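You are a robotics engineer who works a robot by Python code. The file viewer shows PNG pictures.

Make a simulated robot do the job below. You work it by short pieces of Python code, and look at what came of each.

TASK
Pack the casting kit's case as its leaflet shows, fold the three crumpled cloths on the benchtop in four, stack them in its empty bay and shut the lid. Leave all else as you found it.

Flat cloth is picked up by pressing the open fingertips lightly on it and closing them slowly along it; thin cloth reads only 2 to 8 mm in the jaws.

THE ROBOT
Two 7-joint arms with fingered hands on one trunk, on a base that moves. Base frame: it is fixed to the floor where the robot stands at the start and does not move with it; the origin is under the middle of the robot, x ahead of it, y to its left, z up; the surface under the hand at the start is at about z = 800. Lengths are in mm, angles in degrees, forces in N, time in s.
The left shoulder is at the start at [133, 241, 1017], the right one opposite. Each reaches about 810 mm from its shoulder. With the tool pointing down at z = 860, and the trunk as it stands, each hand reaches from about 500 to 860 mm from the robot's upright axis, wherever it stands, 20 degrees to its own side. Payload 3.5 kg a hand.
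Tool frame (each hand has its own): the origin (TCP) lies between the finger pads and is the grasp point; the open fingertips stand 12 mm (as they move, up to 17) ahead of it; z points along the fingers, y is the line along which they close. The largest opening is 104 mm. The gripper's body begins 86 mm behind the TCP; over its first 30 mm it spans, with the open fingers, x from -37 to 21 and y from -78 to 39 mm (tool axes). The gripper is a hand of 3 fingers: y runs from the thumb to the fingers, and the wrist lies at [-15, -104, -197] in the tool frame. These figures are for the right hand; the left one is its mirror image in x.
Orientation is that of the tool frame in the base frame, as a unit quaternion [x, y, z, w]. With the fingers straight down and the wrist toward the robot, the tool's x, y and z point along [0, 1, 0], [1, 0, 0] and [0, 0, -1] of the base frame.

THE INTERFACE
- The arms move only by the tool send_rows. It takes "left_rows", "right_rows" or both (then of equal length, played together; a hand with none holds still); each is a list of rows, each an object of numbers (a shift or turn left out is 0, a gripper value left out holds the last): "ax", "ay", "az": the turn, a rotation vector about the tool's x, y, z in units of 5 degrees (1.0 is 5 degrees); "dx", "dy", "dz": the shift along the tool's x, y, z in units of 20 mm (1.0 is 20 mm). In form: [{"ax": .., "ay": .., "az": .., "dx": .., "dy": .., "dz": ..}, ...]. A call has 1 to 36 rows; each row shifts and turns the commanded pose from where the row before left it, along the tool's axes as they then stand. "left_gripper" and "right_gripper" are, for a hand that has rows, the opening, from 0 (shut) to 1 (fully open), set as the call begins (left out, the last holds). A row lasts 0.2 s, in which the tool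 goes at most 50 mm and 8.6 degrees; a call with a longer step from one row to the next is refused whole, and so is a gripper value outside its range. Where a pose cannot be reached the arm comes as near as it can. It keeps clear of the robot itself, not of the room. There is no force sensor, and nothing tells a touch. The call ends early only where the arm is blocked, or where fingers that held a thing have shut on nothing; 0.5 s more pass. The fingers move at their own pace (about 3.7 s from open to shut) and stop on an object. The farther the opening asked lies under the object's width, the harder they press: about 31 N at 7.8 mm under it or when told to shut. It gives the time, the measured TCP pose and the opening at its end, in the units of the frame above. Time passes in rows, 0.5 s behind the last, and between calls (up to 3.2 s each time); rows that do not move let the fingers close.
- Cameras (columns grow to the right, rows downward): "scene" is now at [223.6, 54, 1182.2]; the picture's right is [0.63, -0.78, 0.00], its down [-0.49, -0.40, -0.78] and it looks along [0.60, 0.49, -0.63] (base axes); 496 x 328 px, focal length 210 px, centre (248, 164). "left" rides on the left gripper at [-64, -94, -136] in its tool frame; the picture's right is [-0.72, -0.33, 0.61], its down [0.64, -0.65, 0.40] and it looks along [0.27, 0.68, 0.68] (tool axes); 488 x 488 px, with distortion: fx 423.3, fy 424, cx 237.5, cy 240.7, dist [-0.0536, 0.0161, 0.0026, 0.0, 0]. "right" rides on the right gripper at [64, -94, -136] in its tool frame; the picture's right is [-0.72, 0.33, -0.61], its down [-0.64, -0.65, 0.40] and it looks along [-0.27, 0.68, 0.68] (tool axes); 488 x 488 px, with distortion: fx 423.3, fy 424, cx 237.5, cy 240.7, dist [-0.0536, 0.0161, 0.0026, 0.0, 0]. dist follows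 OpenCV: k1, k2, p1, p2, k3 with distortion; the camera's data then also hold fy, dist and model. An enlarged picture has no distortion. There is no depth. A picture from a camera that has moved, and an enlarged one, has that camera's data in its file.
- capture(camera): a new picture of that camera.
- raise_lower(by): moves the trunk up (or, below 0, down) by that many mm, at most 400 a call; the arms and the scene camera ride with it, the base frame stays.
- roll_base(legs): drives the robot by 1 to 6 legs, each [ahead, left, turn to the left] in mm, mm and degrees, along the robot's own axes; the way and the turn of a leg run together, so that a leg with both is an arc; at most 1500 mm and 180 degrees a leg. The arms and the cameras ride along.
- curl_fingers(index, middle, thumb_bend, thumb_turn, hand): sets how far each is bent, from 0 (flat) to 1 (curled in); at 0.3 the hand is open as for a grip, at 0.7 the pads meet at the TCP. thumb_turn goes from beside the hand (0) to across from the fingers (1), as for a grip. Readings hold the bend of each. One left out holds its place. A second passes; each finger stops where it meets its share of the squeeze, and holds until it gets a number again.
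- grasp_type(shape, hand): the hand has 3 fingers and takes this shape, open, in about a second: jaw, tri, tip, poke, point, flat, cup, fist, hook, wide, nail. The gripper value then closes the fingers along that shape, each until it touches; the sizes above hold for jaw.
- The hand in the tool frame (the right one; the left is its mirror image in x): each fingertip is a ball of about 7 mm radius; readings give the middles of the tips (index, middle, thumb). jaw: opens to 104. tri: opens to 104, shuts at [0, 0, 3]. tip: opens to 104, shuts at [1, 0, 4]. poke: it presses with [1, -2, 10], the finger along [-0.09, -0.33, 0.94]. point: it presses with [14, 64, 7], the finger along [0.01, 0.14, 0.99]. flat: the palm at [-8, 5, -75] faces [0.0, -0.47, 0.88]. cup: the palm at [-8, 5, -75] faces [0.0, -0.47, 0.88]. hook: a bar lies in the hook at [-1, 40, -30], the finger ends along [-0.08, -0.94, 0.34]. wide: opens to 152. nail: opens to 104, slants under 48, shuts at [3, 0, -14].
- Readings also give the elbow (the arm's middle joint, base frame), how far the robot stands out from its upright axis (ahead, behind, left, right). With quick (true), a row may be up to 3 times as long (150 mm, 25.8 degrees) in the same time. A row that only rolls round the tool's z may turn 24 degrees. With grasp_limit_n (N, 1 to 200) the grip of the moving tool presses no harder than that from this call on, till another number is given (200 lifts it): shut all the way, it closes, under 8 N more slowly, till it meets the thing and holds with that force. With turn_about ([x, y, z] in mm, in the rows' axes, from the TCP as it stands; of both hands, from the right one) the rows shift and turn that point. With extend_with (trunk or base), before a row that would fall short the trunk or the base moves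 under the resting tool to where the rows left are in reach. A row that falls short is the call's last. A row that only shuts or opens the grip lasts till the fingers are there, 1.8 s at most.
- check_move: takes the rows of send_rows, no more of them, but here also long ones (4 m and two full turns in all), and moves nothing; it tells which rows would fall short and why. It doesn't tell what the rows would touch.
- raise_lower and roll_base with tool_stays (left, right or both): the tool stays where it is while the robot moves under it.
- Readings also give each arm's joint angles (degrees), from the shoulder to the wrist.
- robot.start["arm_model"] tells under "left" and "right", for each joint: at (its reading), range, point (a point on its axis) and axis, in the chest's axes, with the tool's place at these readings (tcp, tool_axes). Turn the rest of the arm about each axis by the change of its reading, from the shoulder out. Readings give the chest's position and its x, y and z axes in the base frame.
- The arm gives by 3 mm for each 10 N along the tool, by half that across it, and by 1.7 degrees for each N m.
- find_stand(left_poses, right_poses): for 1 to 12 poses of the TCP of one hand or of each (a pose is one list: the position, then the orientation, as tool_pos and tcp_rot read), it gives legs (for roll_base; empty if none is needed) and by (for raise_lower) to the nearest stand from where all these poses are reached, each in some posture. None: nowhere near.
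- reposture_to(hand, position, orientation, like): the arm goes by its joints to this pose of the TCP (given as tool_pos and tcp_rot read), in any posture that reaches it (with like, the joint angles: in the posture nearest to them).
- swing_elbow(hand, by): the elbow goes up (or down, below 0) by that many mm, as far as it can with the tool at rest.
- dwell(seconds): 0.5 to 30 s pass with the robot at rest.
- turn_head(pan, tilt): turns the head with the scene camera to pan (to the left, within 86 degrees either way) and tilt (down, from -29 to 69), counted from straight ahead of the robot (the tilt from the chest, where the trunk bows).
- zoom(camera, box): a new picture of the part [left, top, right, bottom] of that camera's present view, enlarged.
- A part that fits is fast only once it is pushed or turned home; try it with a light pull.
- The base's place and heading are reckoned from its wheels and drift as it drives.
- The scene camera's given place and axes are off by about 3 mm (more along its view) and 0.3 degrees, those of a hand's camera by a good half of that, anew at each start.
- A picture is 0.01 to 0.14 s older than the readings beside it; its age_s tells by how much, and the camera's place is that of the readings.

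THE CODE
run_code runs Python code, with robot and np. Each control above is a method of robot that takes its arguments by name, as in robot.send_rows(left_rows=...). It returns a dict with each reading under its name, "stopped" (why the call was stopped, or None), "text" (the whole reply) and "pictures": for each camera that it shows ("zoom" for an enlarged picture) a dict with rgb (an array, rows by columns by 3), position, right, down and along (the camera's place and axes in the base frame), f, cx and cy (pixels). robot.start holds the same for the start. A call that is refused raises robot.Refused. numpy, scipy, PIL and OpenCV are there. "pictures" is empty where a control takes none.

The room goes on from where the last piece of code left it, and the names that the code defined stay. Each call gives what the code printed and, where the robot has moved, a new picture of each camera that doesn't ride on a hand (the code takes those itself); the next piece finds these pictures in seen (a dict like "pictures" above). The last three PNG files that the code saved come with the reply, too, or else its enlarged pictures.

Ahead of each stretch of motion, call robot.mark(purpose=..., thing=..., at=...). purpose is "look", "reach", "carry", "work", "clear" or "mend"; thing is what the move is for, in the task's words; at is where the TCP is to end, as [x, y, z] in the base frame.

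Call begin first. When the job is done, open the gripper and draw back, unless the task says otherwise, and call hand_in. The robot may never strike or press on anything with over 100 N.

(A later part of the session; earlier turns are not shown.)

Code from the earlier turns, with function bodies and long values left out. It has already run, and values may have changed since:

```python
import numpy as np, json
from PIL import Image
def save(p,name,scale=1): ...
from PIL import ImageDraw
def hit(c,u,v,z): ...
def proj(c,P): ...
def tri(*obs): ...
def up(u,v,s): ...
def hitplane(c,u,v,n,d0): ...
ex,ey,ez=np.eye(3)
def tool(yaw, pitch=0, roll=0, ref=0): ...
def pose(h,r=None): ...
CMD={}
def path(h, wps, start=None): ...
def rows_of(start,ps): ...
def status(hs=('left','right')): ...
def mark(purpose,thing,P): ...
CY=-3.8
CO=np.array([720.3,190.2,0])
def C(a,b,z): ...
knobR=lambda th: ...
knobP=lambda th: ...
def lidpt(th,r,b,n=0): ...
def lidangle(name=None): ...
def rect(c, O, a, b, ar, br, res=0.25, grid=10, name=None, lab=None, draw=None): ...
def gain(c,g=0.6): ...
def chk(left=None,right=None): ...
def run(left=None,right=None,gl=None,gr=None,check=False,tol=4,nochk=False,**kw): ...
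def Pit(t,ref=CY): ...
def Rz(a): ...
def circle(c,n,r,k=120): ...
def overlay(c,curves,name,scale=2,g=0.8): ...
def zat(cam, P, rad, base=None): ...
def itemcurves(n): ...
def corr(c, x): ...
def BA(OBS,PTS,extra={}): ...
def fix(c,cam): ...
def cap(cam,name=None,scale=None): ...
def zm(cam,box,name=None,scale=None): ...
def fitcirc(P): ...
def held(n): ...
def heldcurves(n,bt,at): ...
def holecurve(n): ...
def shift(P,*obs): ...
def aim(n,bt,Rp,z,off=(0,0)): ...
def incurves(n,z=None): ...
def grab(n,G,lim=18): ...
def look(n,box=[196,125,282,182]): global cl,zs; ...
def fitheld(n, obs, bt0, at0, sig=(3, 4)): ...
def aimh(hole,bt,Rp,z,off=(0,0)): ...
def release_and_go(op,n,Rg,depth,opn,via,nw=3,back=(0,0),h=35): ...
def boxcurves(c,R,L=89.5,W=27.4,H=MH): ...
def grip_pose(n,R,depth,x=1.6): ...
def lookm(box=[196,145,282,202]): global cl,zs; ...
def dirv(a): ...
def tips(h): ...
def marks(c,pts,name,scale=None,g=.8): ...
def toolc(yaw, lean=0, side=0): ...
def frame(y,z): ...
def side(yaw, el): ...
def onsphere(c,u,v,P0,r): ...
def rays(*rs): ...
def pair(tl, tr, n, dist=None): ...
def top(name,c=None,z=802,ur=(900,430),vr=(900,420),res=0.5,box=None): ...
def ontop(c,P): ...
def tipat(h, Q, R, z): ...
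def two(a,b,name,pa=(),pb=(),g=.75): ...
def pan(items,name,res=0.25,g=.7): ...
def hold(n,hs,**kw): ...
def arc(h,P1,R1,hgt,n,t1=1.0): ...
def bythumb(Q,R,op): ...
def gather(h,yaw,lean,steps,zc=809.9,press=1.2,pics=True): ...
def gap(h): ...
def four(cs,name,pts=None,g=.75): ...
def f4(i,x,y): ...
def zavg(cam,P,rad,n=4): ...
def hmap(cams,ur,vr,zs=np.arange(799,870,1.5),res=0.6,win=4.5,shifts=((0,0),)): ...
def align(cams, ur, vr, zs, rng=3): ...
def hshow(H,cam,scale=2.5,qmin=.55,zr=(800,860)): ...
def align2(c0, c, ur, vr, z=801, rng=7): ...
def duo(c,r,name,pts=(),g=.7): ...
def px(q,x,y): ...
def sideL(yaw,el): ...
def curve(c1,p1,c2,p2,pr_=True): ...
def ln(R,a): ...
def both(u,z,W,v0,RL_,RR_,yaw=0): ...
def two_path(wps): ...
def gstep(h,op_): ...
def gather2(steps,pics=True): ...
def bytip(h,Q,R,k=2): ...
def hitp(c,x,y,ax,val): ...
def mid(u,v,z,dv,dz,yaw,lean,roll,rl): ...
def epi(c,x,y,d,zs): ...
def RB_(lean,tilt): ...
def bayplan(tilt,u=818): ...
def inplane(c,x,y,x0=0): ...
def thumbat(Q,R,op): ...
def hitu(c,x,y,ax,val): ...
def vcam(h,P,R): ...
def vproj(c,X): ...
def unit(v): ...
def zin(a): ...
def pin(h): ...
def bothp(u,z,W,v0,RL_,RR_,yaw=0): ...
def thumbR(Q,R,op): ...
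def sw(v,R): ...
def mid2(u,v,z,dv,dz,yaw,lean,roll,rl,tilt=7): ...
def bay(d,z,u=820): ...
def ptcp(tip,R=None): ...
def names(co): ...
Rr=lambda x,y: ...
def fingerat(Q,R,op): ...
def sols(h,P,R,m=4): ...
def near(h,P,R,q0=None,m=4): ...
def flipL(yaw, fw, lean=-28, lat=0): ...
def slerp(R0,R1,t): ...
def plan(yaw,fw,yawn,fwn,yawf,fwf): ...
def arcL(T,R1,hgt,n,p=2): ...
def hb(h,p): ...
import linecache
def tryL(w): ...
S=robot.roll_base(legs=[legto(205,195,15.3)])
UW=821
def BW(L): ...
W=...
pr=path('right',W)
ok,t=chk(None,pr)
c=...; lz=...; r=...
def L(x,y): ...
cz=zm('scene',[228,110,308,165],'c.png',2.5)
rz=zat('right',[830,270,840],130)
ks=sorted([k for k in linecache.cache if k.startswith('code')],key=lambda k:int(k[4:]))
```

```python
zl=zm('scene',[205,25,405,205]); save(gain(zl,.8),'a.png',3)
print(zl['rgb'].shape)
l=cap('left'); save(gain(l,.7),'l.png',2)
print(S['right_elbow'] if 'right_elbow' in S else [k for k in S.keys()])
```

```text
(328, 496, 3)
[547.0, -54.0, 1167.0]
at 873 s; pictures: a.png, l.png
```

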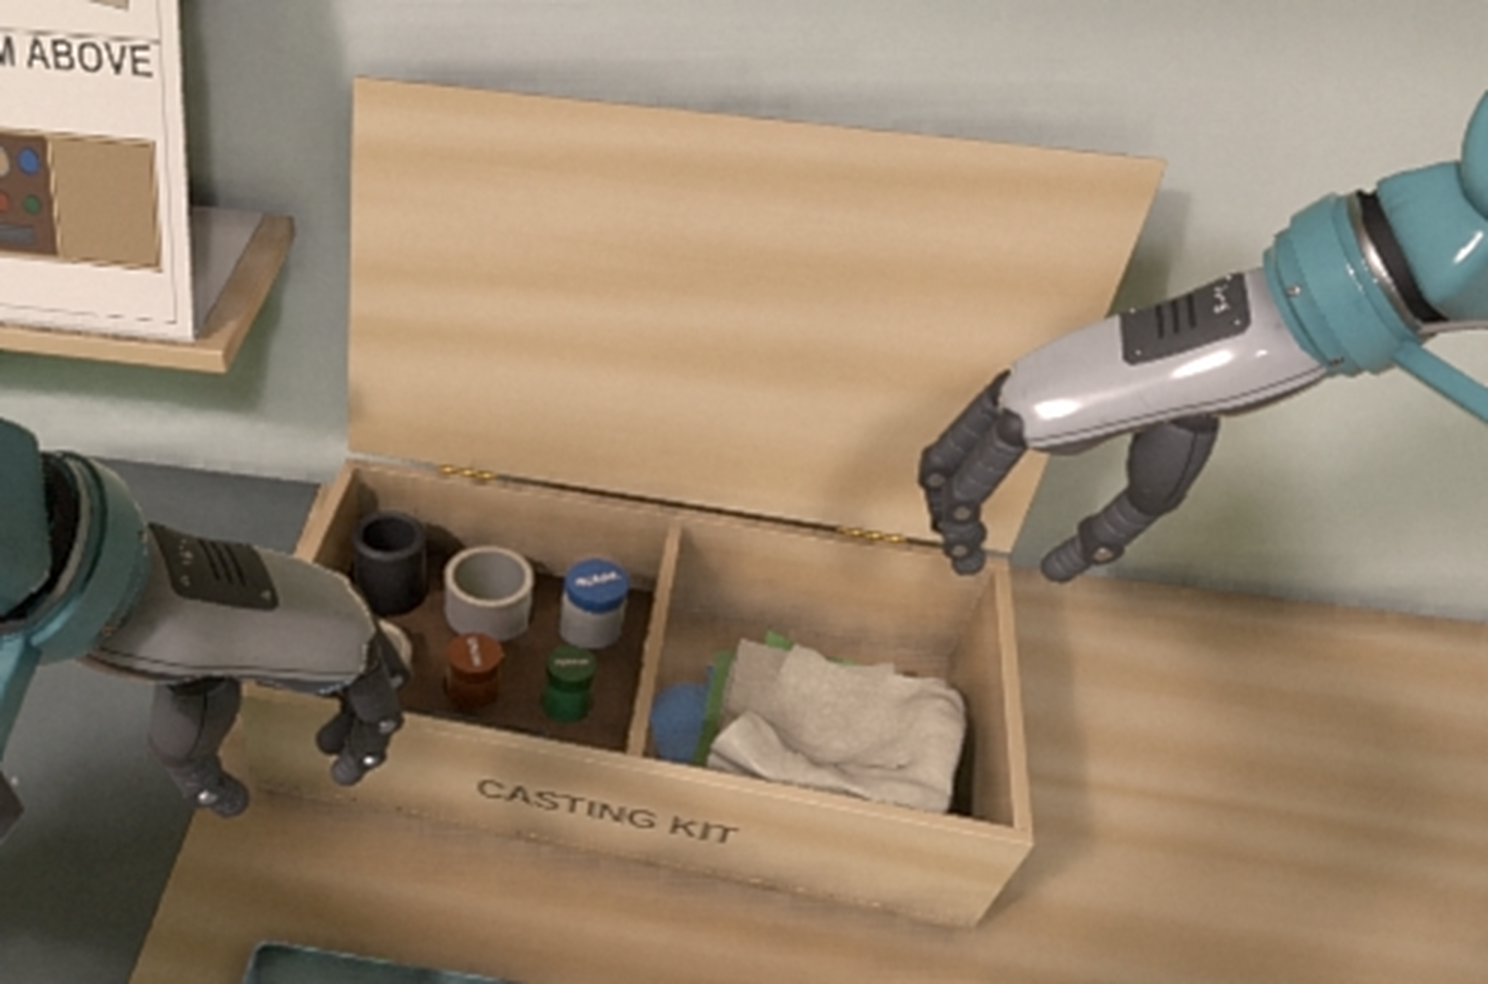

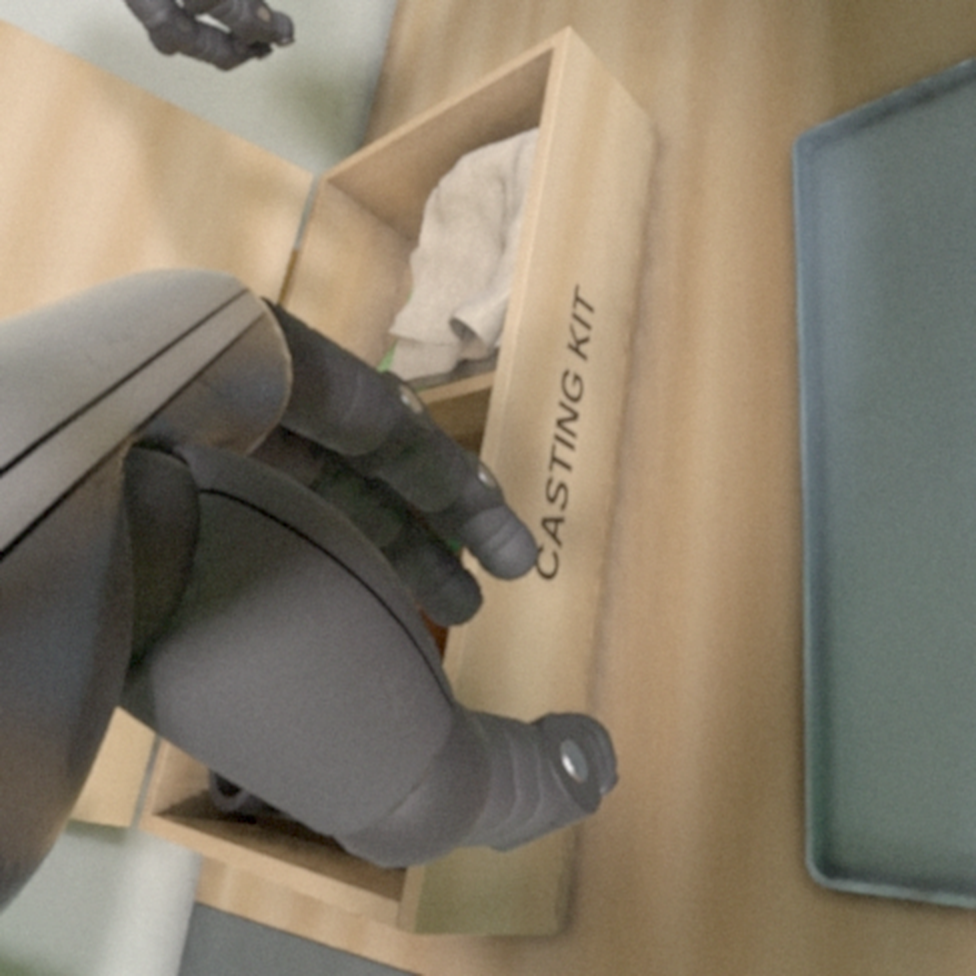

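```python
from scipy.optimize import least_squares
obs=[(zl,3,(1031,844),('c',0,-212,887.5)),(zl,3,(1009,557),('c',216,-212,887.5)),(zl,3,(347,459),('c',216,212,887.5)),(zl,3,(244,692),('c',0,212,887.5)),
     (l,2,(570,27),('c',0,-212,887.5)),(l,2,(321,175),('c',216,-212,887.5)),(l,2,(143,828),('c',216,212,887.5)),(l,2,(403,930),('c',0,212,887.5)),
     (zl,3,(356,79),('l',217,212,0)),(zl,3,(1165,163),('l',217,-212,0))]
def model(x,m):
    co=np.array([x[0],x[1],0]); a=np.radians(x[2]); cu_=np.array([np.cos(a),np.sin(a),0]); cv_=np.cross(ez,cu_)
    if m[0]=='c': return co+m[1]*cu_+m[2]*cv_+m[3]*ez
    t=np.radians(x[3]); return co+(217-m[1]*np.cos(t)+m[3]*np.sin(t))*cu_+m[2]*cv_+(888.5+m[1]*np.sin(t)+m[3]*np.cos(t))*ez
def res(x): return np.concatenate([proj(c_,model(x,m))-np.array(up(*uv,s)) for c_,s,uv,m in obs])
f=least_squares(res,[724,190,-4.5,105]); print(f.x.round(2)); print(f.fun.reshape(-1,2).round(1))
print('lid bottom R',tri((zl,*up(1012,550,3)),(l,*up(314,174,2))),'L',tri((zl,*up(350,452,3)),(l,*up(130,825,2))))
for uv,b in(((356,79),212),((1165,163),-212)):
    a=np.radians(f.x[2]); cu_=np.array([np.cos(a),np.sin(a),0]); cv_=np.cross(ez,cu_); co=np.array([f.x[0],f.x[1],0])
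    o=hitplane(zl,*up(*uv,3),cv_,co@cv_+b); print((o-co)@cu_,o[2])
```

```text
[724.64 190.07  -4.6  106.3 ]
[[ 0.5 -0.5]
 [ 0.3  0.7]
 [ 1.1 -1.3]
 [-1.7 -0.9]
 [-1.7  0.5]
 [-0.2  0.2]
 [-1.6 -1.2]
 [ 2.6  1.1]
 [ 1.2  0.6]
 [ 0.4  0.9]]
lid bottom R (array([926.63, -39.04, 891.11]), [0.5, 0.5]) L (array([951.76, 383.3 , 894.88]), [0.9, 0.9])
271.69972606273103 1100.0463004245962
281.664260320209 1096.41968985652
at 873 s; pictures: none, as the robot has not moved
```

```python
CO=np.array([724.6,190.1,0]); CY=-4.4; cu=np.array([np.cos(np.radians(CY)),np.sin(np.radians(CY)),0]); cv=np.cross(ez,cu)
FK=lambda th,p,r_=197,n_=3: (lidpt(th,r_,-150,n_),tool(0,p,ref=CY))
pa=path('right',[([835,20,1085],tool(45,8),30),(*FK(97,20,250),30),(*FK(105,19,240),18)])
pb=path('right',[(*FK(105.5,17,200),10)],pa[-1])
pc=path('right',[(*FK(th,p,r_,n_),sp) for th,p,r_,n_,sp in((96,16,197,3,12),(90,18,197,3,10),(80,23,197,4,12),(70,28,197,5,18),(60,34,197,6,18),(50,40,197,7,18),(40,46,197,8,18),(34,50,197,8,11))],pb[-1])
print(chk(None,pa+pb)); print(chk(None,pa+pb+pc))
pl=path('left',[([700,245,1060],tool(-80,5),30),(knobP(33)-knobR(33)[:,2]*45,knobR(33),30),(knobP(33),knobR(33),15)]+[(knobP(t),knobR(t),14) for t in(24,16,8,0)])
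print(chk(pl,None))
t=robot.check_move(right_rows=rows_of(CMD['right'],pa+pb))['text']; print(t)
```

```text
(True, '19 rows: every row is in reach')
(True, '38 rows: every row is in reach')
(True, '21 rows: every row is in reach')
every row is in reach
right fingertips at the last pose, as now bent (base frame): [[963.0, 286.0, 1083.0], [966.0, 270.0, 1083.0], [927.0, 274.0, 1072.0]]
at 873 s; pictures: scene
```

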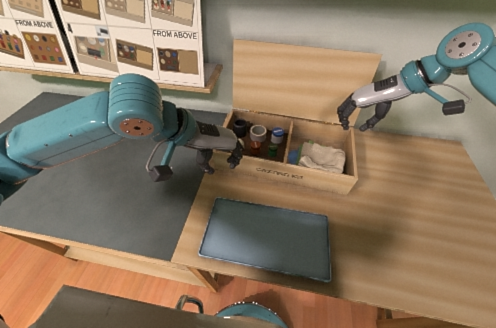

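```python
mark('reach',"case's lid",pb[-1][0])
run(None,pa,gr=27,quiet=True); status(['right']); print(S['right_elbow'],tips('right').round(0))
r=cap('right'); z1=zm('scene',[290,0,430,110]); 
im=Image.fromarray(gain(r,.8)['rgb']).resize((976,976),Image.LANCZOS); d=ImageDraw.Draw(im)
for th,col in((103,'blue'),(105.5,'red'),(108,'green')):
    for b in(-200,-150,-100,-50,0):
        u,v=(proj(r,lidpt(th,217,b,0))+.5)*2; d.ellipse([u-3,v-3,u+3,v+3],fill=col)
im.save('r.png'); save(z1,'s.png',2)
```

```text
right at [ 992.    20.5 1121.5] err [-2.3  1.6  2. ] 0.6 open 26.9 q [96, 10, -72, 35, 46, -51, 36]
[561.0, 87.0, 1231.0] [[1013.   25. 1124.]
 [1009.    8. 1124.]
 [ 972.   22. 1111.]]
at 876 s; pictures: scene, r.png, s.png
```

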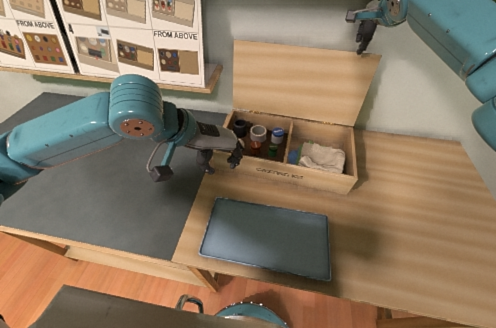

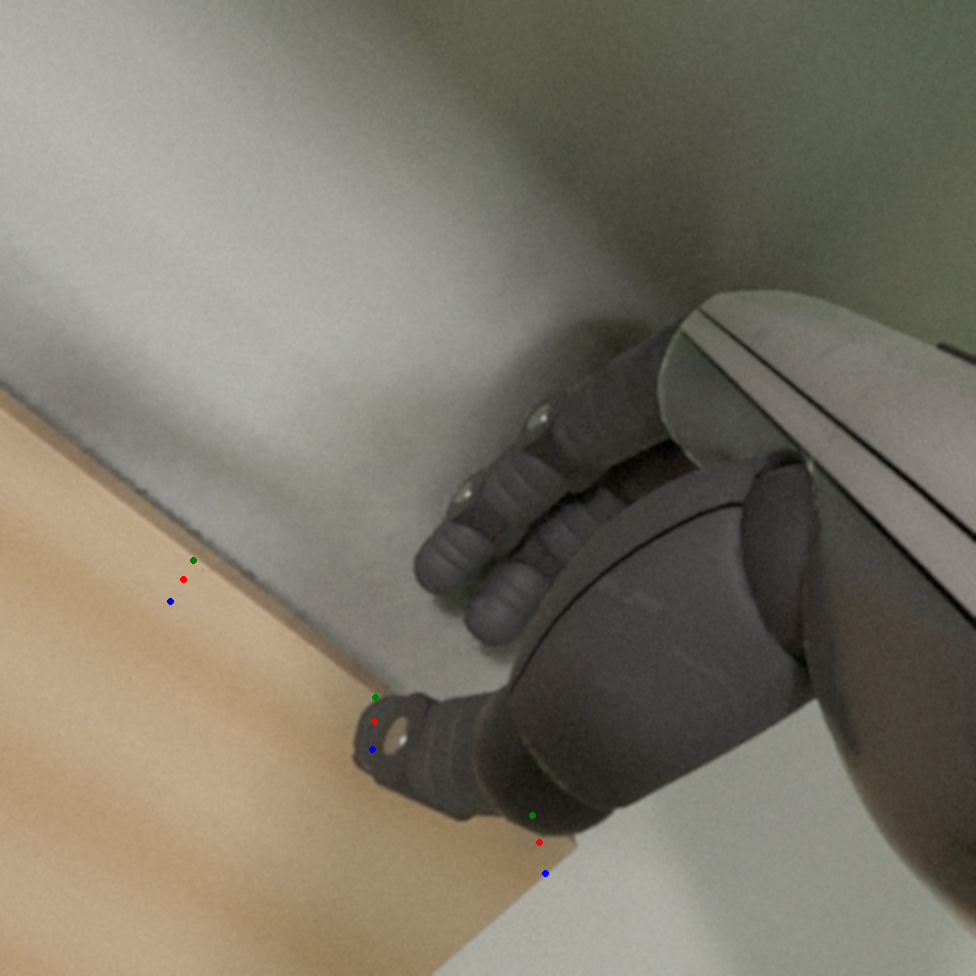

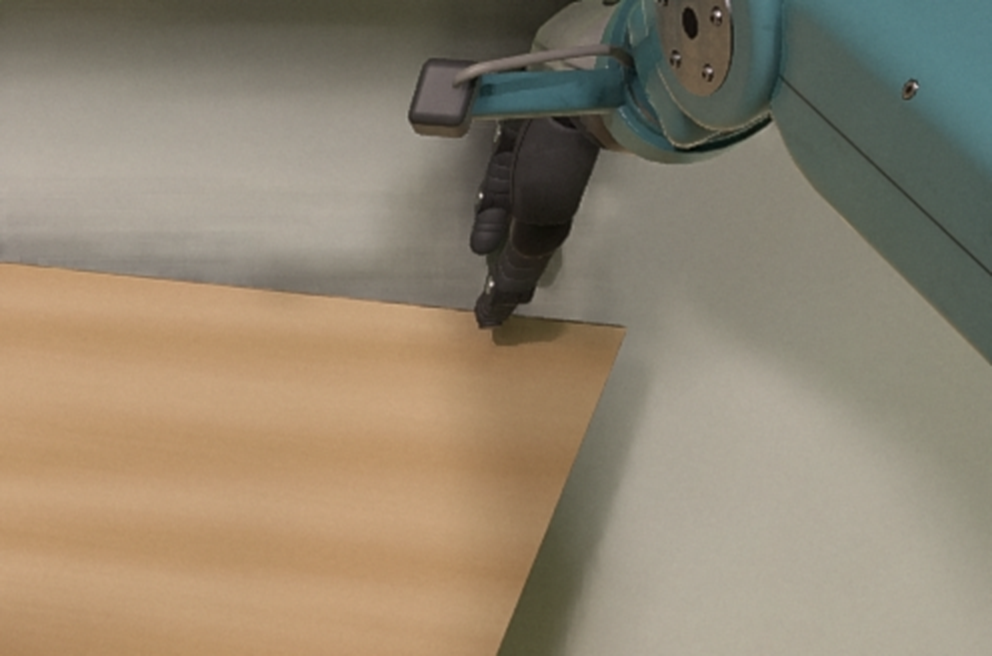

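```python
rz=zm('right',[180,330,330,480],'r.png',2); z2=zm('scene',[350,35,400,70],'s.png',2)
Pc=tri((r,*up(577,847,2)),(z1,*up(626,329,2))); print(Pc,(Pc[0]-CO)@cu,(Pc[0]-CO)@cv)
sc=cap('scene')
print('bench back edge',[hit(zl,*up(*xy,3),800).round(0) for xy in [(1100,578),(1480,620),(300,482),(150,462)]])
print('bench back edge (left cam)',[hit(l,*up(*xy,2),800).round(0) for xy in [(370,130),(395,30),(197,870),(185,960)]])
print(S['text'])
```

```text
(array([ 990.92,  -46.02, 1095.59]), [0.0, 0.0]) 283.64534710672484 -214.9968401610889
bench back edge [array([1019., -146.,  800.]), array([1018., -398.,  800.]), array([1030.,  445.,  800.]), array([1035.,  568.,  800.])]
bench back edge (left cam) [array([1014., -207.,  800.]), array([1008., -333.,  800.]), array([1038.,  411.,  800.]), array([1031.,  462.,  800.])]
clock: 876.0
left_tool_pos: [508.1, 478.3, 991.3]
left_tcp_rot: [0.906, 0.42, 0.043, -0.017]
left_opening: 35.5
left_shape: jaw
left_bend: [0.57, 0.57, 0.56, 1.0]
left_fingertips: [[-6.4, 25.0, 4.1], [10.7, 24.0, 4.1], [-0.5, -25.9, 3.8]]
left_joint angles: [60.8, 49.6, -56.8, 130.9, 60.5, -73.1, 15.4]
left_elbow: [260.0, 755.0, 1111.0]
right_tool_pos: [952.4, 278.2, 1121.5]
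right_tcp_rot: [0.632, 0.756, 0.13, 0.107]
right_opening: 26.9
right_shape: jaw
right_bend: [0.6, 0.62, 0.6, 1.0]
right_fingertips: [[6.4, 19.8, 4.6], [-10.9, 18.1, 3.2], [0.2, -22.2, 3.4]]
right_joint angles: [96.5, 10.5, -72.4, 34.7, 45.6, -50.9, 36.1]
right_elbow: [561.0, 87.0, 1231.0]
right joints allow a turn about the tool's z of: [20.0, -20.0]
trunk travel left (down, up): [-318.0, 436.0]
robot x, y, heading: [142.1, 252.5, 14.4]
stands out: [840.0, 240.0, 530.0, 340.0]
chest position: [179.7, 263.1, 1224.6]
chest axes: [[0.9603, 0.2558, -0.1117], [-0.2574, 0.9663, 0.0001], [0.1079, 0.0287, 0.9937]]
head pan, tilt: [10.0, 51.9]
at 876 s; pictures: r.png, s.png
```

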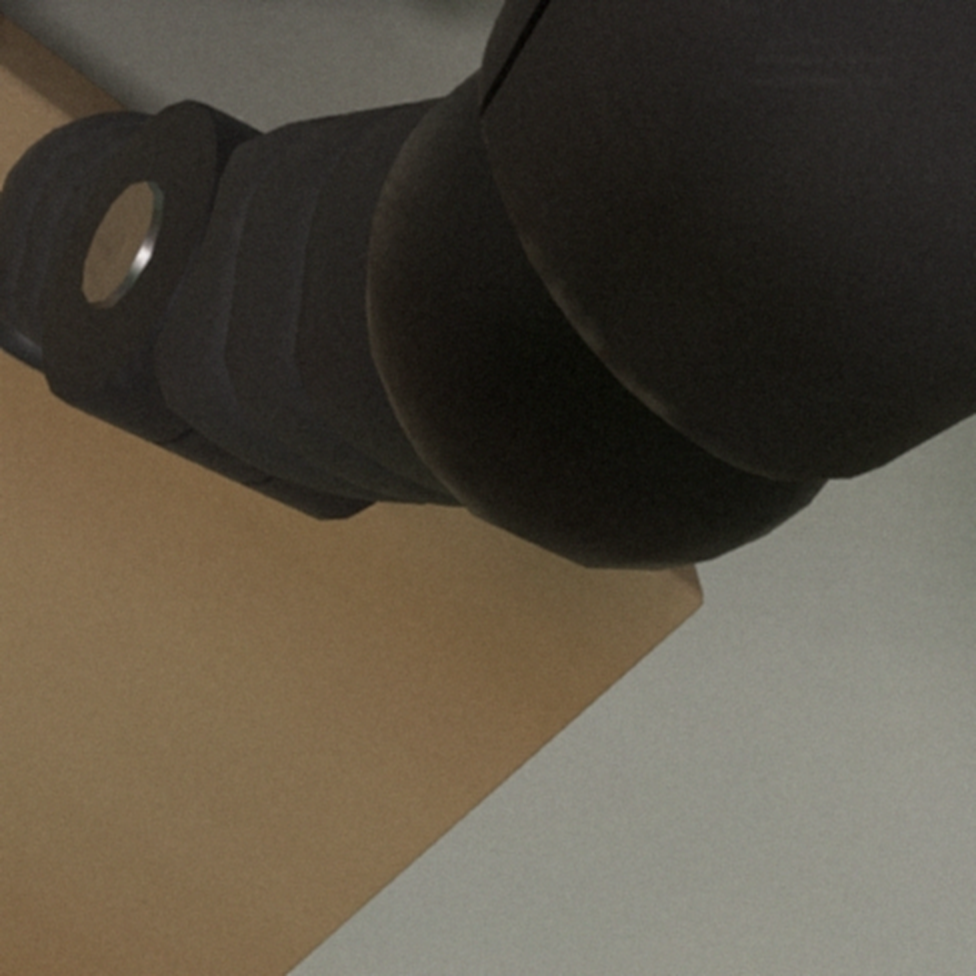

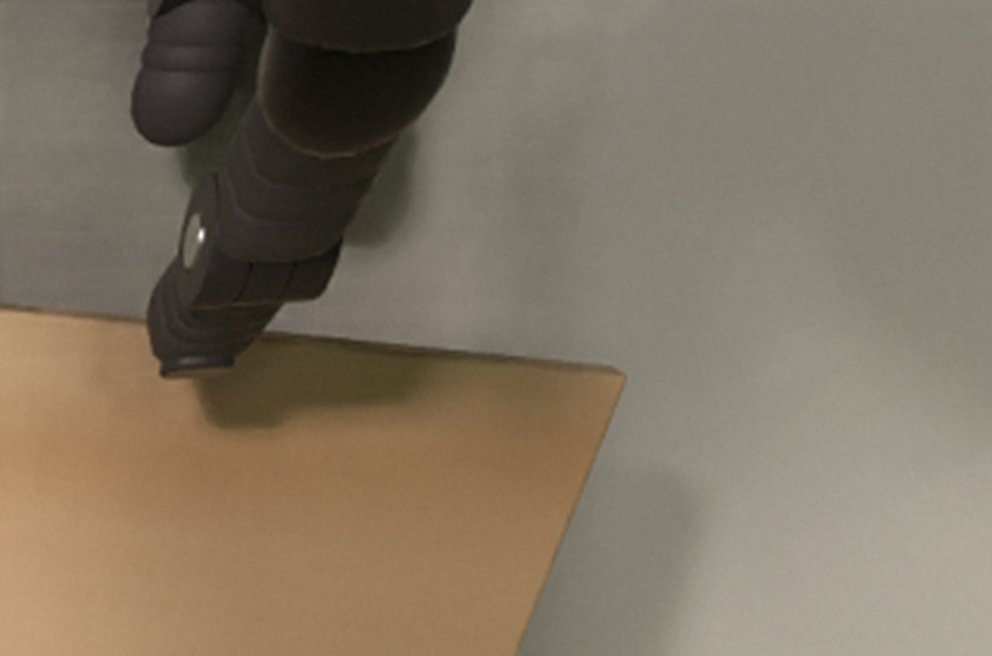

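```python
P,R=pose('right'); J={}
for nm,xy,xo in [('DIP',(463,492),13.5),('PIP',(540,416),14),('thumbIP',(396,736),9)]:
    o=hitplane(r,*up(*xy,2),R[:,0],P@R[:,0]+xo); J[nm]=R.T@(o-P); print(nm,J[nm].round(1),o.round(1))
tipi=np.array([6.4,20.8,4.3]); tipt=np.array([0,-21.7,3.4])
for p in(19,25,30,35,40,45):
    Rp=tool(0,p,ref=CY); f=lambda x:(Rp@np.array([6.4,x[1],x[2]]))[[0,2]].round(1)
    print(p,'tip',f(tipi),'DIP',f(J['DIP']),'PIP',f(J['PIP']),'thumb',f(tipt))
# lid edge along the picture
for xy in [(0,402),(200,555),(370,683)]:
    o=hit(r,*up(*xy,2),1095.6); print('inner edge',o.round(1))
```

```text
DIP [13.5 32.1 -3.5] [1022.2   31.4 1135.5]
PIP [ 14.   43.2 -25.4] [1025.4   31.6 1159.8]
thumbIP [  9.  -31.3 -15.3] [ 958.3   32.4 1125.6]
19 tip [21.5  2.7] DIP [29.6 13.8] PIP [33.  38.1] thumb [-18.9 -10.3]
25 tip [21.1  4.9] DIP [28.  16.8] PIP [28.9 41.3] thumb [-17.7 -12.3]
30 tip [20.6  6.7] DIP [26.5 19.1] PIP [25.2 43.6] thumb [-16.6 -13.8]
35 tip [19.9  8.4] DIP [24.7 21.3] PIP [21.3 45.6] thumb [-15.3 -15.2]
40 tip [19.1 10.1] DIP [22.8 23.4] PIP [17.3 47.2] thumb [-13.9 -16.6]
45 tip [18.2 11.7] DIP [20.7 25.2] PIP [13.1 48.5] thumb [-12.4 -17.7]
inner edge [1005.4  116.7 1095.6]
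inner edge [1001.9   68.  1095.6]
inner edge [ 998.6   21.1 1095.6]
at 876 s; pictures: none, as the robot has not moved
```

```python
v0=lidpt(108,200,-150)[1]
pb=path('right',[([991.5,v0,1110],tool(0,29,ref=CY),12,2),([993,v0,1090],tool(0,32,ref=CY),10),(*FK(108,32,191,1.3),7)])
print([p[0].round(0) for p in pb]); ok,t=chk(None,pb); print(t)
mark('reach',"case's lid",pb[-1][0])
run(None,pb,gr=32,quiet=True); status(['right']); print(S['right_fingertips'],tips('right').round(0))
r=cap('right'); z1=zm('scene',[320,10,420,100]); duo(z1,r,'d.png',g=.7)
```

```text
[array([ 993.,   19., 1115.]), array([ 992.,   19., 1110.]), array([ 992.,   19., 1103.]), array([ 992.,   19., 1097.]), array([ 993.,   19., 1090.]), array([ 992.,   19., 1083.]), array([ 991.,   19., 1077.]), array([ 990.,   19., 1070.])]
8 rows: every row is in reach
right at [ 988.3   20.9 1069.7] err [-1.3  1.6 -0.1] 0.3 open 33.1 q [87, 21, -79, 58, 21, -45, 64]
[[6.1, 23.1, 3.7], [-10.6, 23.6, 4.0], [0.2, -24.3, 3.4]] [[1010.   25. 1079.]
 [1010.    9. 1079.]
 [ 969.   23. 1054.]]
at 878 s; pictures: scene, d.png
```

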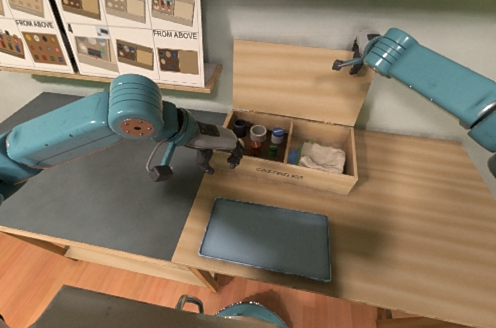

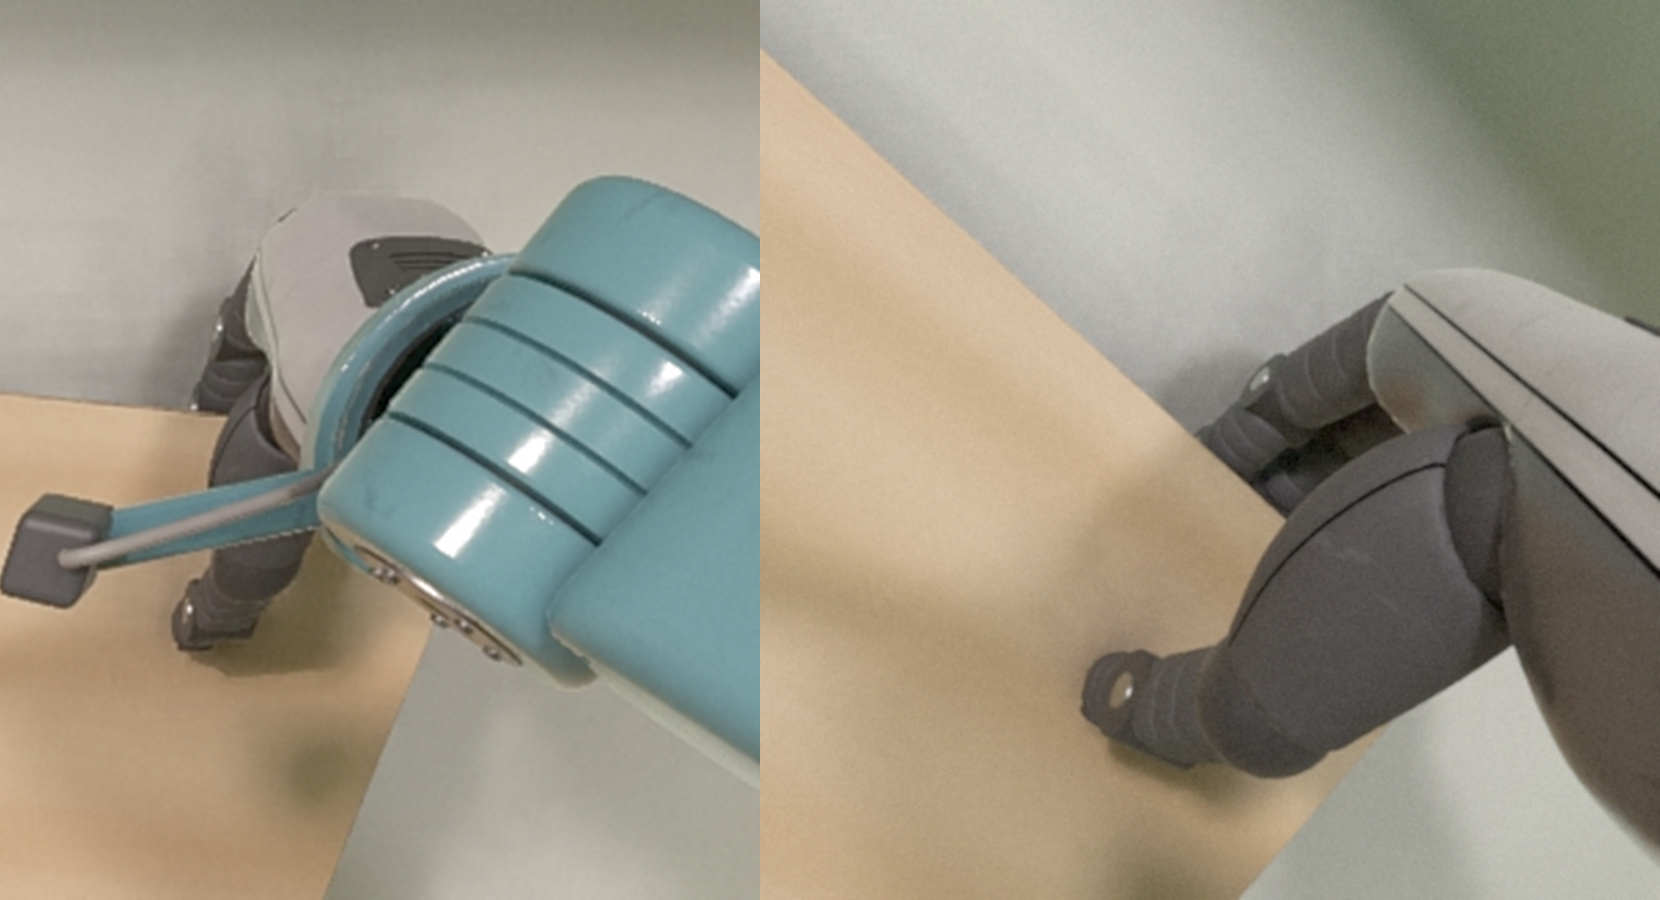

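```python
pc=path('right',[(*FK(th,p,r_,n_),sp) for th,p,r_,n_,sp in((100,27,192,3,9),(90,24,194,3,11),(80,25,196,4,12),(70,29,197,5,18),(60,34,197,6,18),(50,40,197,7,18),(40,46,197,8,18),(34,50,197,8,11))])
pl0=path('left',[([700,245,1060],tool(-80,5),22)])
pl=[CMD['left']]*(len(pc)-len(pl0))+pl0
ok,t=chk(pl,pc); print(len(pc),t)
if ok:
    mark('work',"case's lid",pc[-1][0])
    run(pl,pc,gl=48,gr=27,quiet=True); status(); print(S['right_fingertips'])
    z1=zm('scene',[205,70,375,200]); l=cap('left'); duo(z1,l,'d.png',g=.7); r=cap('right','r.png')
```

```text
20 20 rows: every row is in reach
left at [ 699.5  247.1 1059.9] err [-0.5  2.1 -0.1] 0.1 open 48.0 q [77, 27, -57, 97, 82, -78, -19]
right at [ 769.5   37.5 1005.5] err [-1.5  1.4  0.2] 0.2 open 28.1 q [64, 44, -88, 120, -28, -81, 96]
[[6.1, 19.9, 3.6], [-10.9, 21.3, 4.3], [0.5, -23.1, 3.2]]
at 883 s; pictures: scene, d.png, r.png
```

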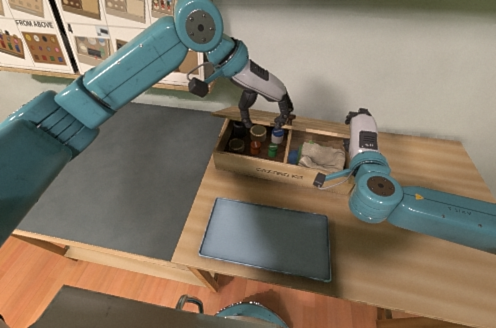

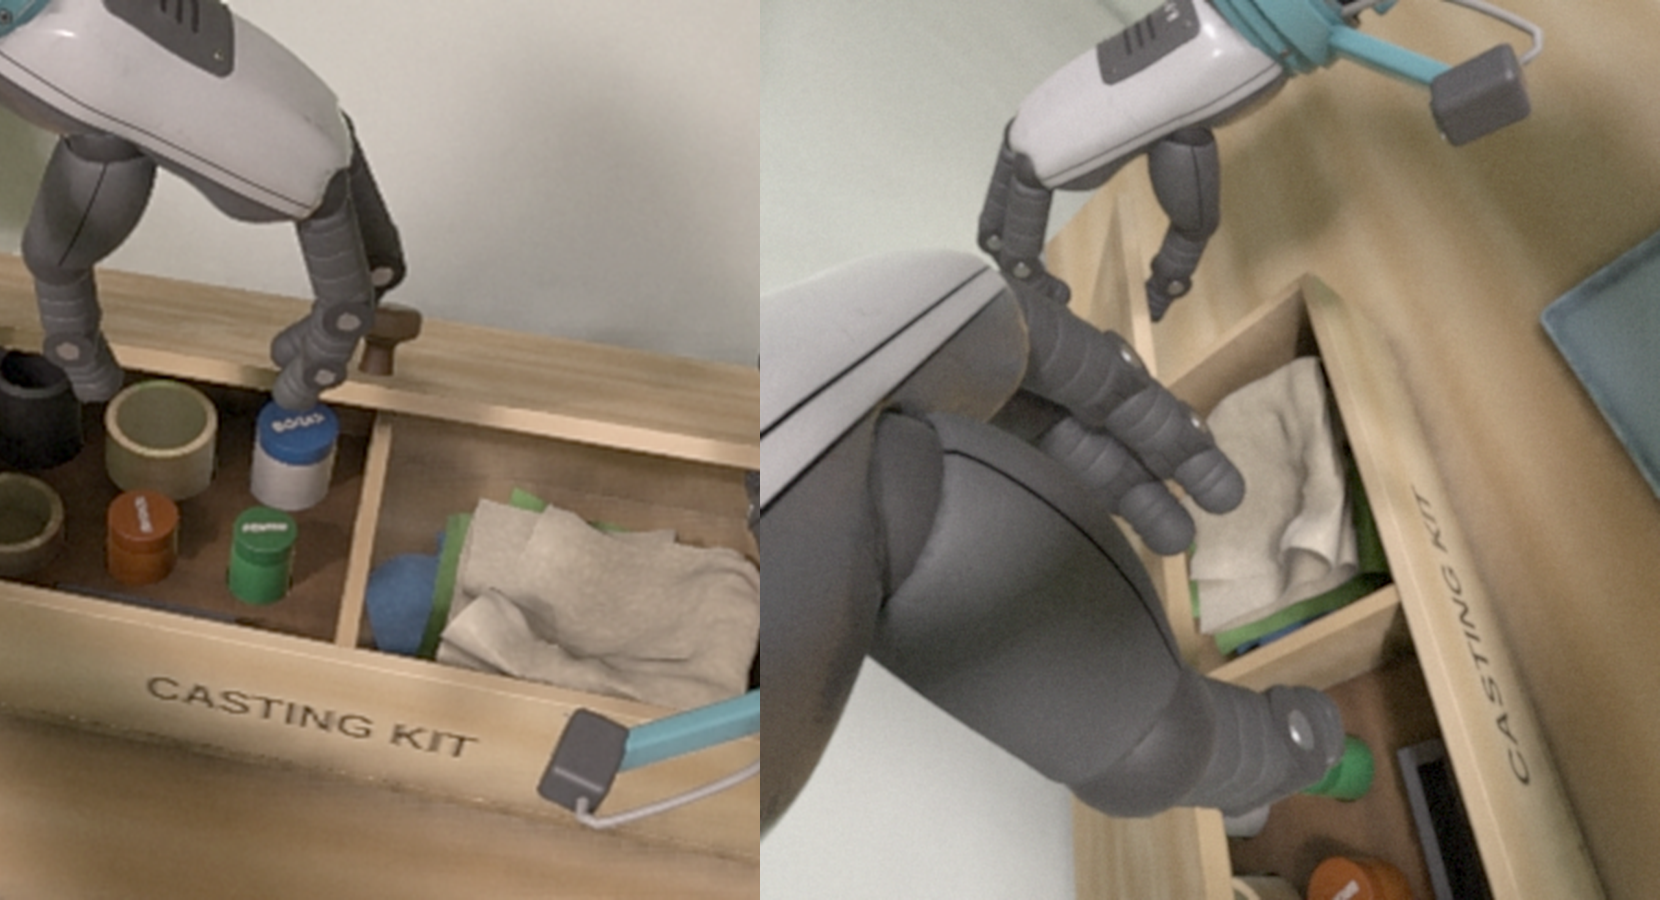

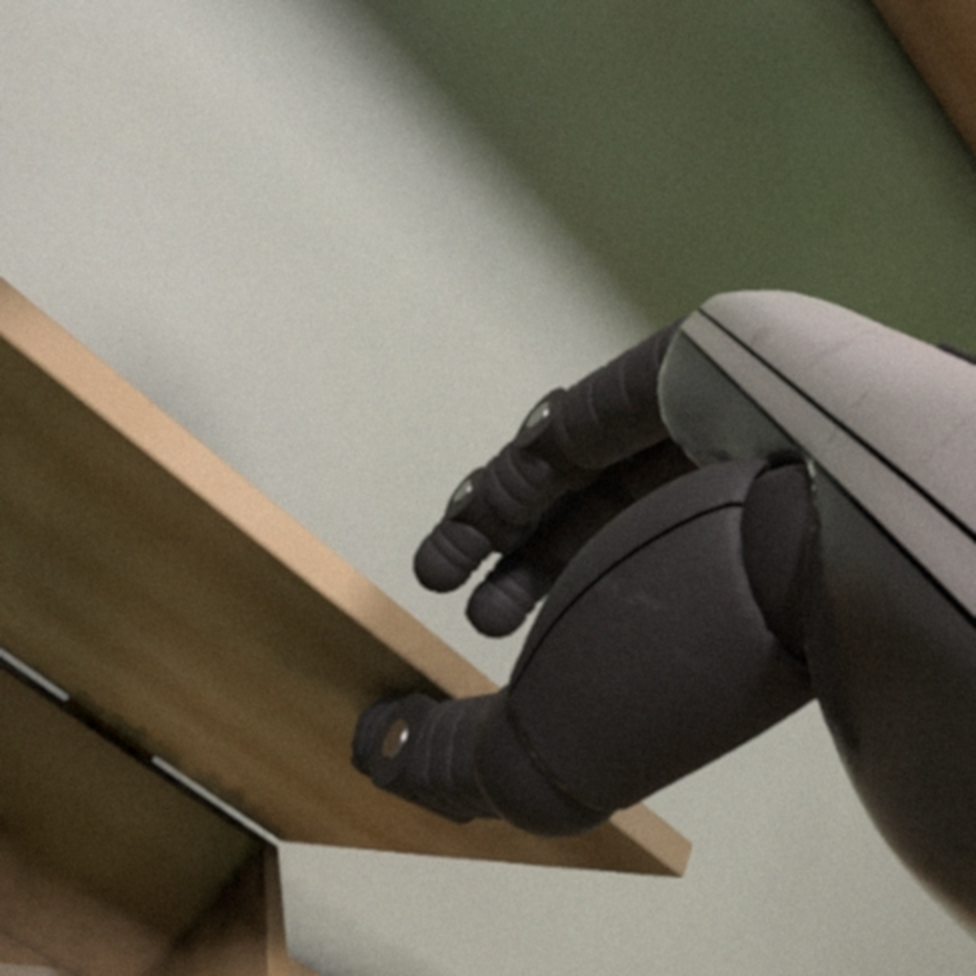

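```python
zk=zm('scene',[272,112,312,140]); im=Image.fromarray(gain(zk,.7)['rgb']).resize((1488,984),Image.LANCZOS); d=ImageDraw.Draw(im)
for th,col in((31,'blue'),(32,'red'),(33,'green')):
    for P_ in(knobP(th),lidpt(th,190,1.5,8),lidpt(th,217,1.5,8),lidpt(th,217,1.5,0)):
        u,v=(proj(zk,P_)+.5)*3; d.ellipse([u-4,v-4,u+4,v+4],fill=col)
im.save('a.png')
for xy,n in(((683,878),0),((692,845),8)):
    o=hitplane(r,*up(*xy,2),cv,C(0,-214,0)@cv); a_=(o-CO)@cu; print('lid corner',round(a_,1),o[2].round(1),np.degrees(np.arctan2(o[2]-888.5,217-a_)).round(1),np.hypot(o[2]-888.5,217-a_).round(1))
o=hitplane(r,*up(279,841,2),cv,C(0,-214,0)@cv); print('hinge',(o-CO)@cu,o[2])
```

```text
lid corner 37.1 1000.0 31.8 211.7
lid corner 41.0 1006.1 33.7 211.7
hinge 228.37406292917154 885.3839237544877
at 883 s; pictures: a.png
```

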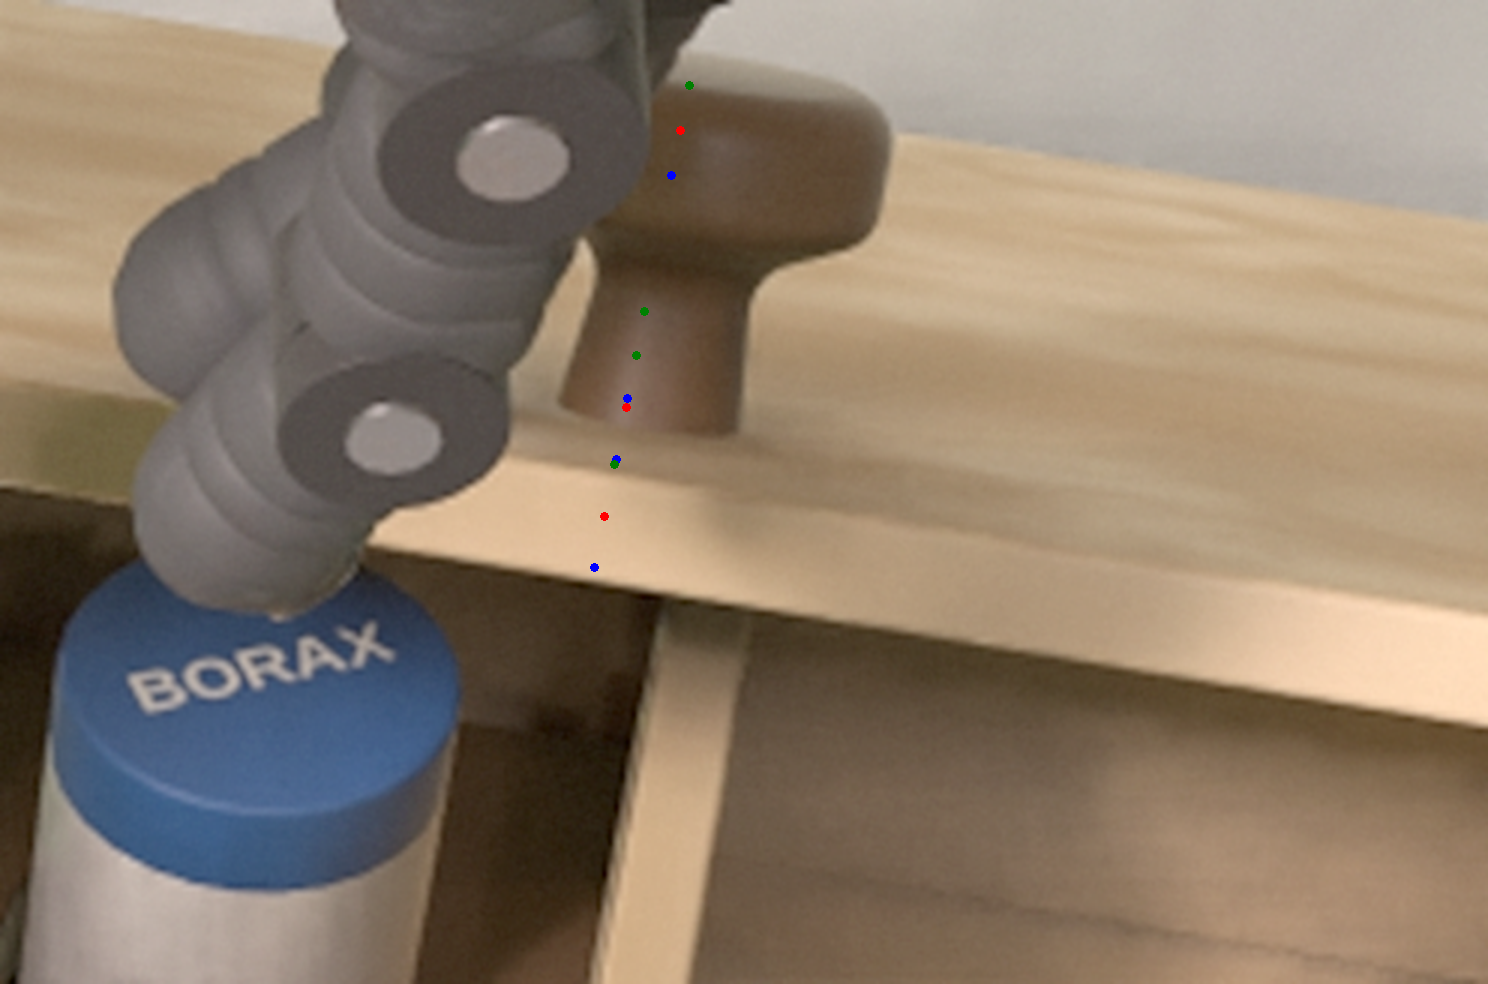

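```python
knobP=lambda th: lidpt(th,190,0,25.3)
TH=31.2; Pk=knobP(TH); Rk=knobR(TH)
pl=path('left',[(Pk-Rk[:,2]*42,Rk,28)])
pl2=path('left',[(Pk-Rk[:,2]*12,Rk,15),(Pk,Rk,6)],pl[-1])
pl3=path('left',[(knobP(t),knobR(t),14) for t in(24,16,8,0)],pl2[-1])
ok,t=chk(pl+pl2+pl3,None); print(t,Pk)
if ok:
    mark('reach',"lid's knob",Pk)
    run(pl,None,quiet=True); status(['left'])
    l=zat('left',Pk,60); z1=zm('scene',[262,95,322,145])
    for c_,nm,s in((l,'l.png',2),(z1,'s.png',2)):
        im=Image.fromarray(gain(c_,.7)['rgb']); im=im.resize((im.width*s,im.height*s),Image.LANCZOS); d=ImageDraw.Draw(im)
        for a in np.arange(0,360,20):
            u,v=(proj(c_,lidpt(TH,190+13.5*np.cos(np.radians(a)),13.5*np.sin(np.radians(a)),28))+.5)*s; d.ellipse([u-2,v-2,u+2,v+2],fill='red')
        im.save(nm)
```

```text
16 rows: every row is in reach [ 791.99  184.91 1008.57]
left at [ 786.2  187.4 1050.7] err [-0.4  2.   0.5] 0.4 open 48.0 q [85, 5, -58, 54, 87, -79, -55]
at 884 s; pictures: scene, l.png, s.png
```

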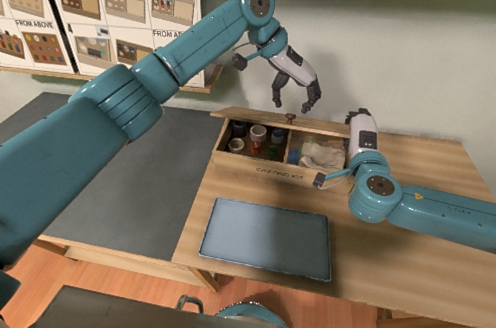

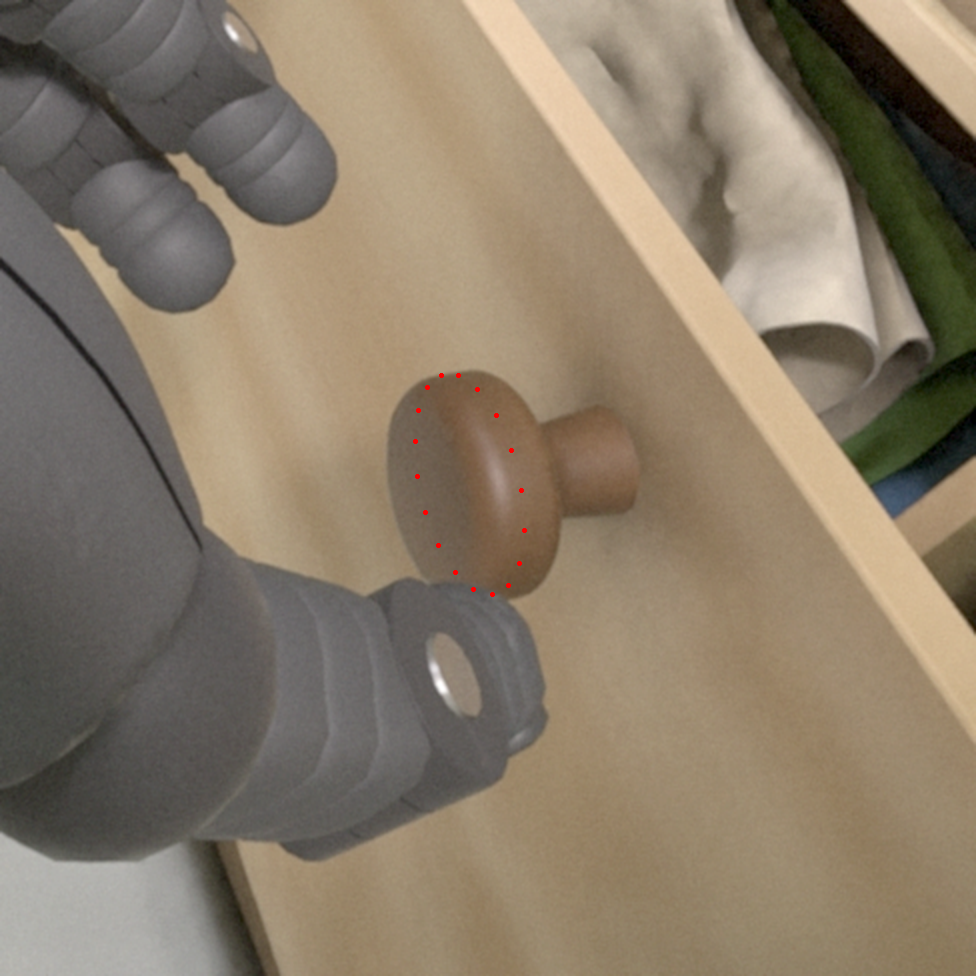

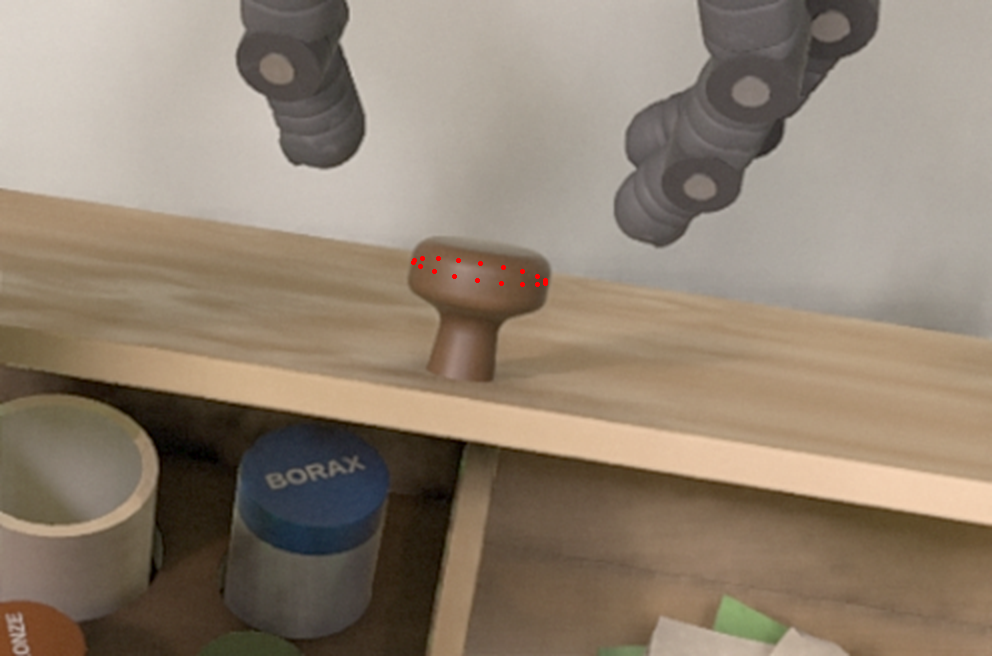

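```python
knobP=lambda th: lidpt(th,190,-1.8,25.6)
Pk=knobP(TH)
run(path('left',[(Pk-Rk[:,2]*12,Rk,15),(Pk,Rk,6)]),None,gl=44,quiet=True); status(['left'])
hold(2,['left'],gl=0,grasp_limit_n=20,quiet=True); status(); print(gap('left'))
l=zat('left',Pk,60); z1=zm('scene',[262,95,322,145]); duo(z1,l,'d.png',g=.7)
```

```text
left at [ 792.1  185.5 1009.2] err [0.1 2.4 0.4] 0.2 open 44.4 q [82, 4, -58, 51, 85, -76, -58]
left 17.3 [[-4.8, 11.5, 3.3], [10.8, 15.9, 3.0], [-2.2, -15.0, 2.3]] [1005.3 1007.7 1006.6]
left at [ 792.   184.5 1009.2] err [0.  1.4 0.4] 0.3 open 17.3 q [82, 4, -58, 51, 85, -76, -58]
right at [ 770.3   37.5 1005.6] err [-0.8  1.5  0.3] 0.1 open 26.4 q [65, 44, -88, 120, -28, -81, 96]
[26.6 33.5]
at 887 s; pictures: scene, d.png
```

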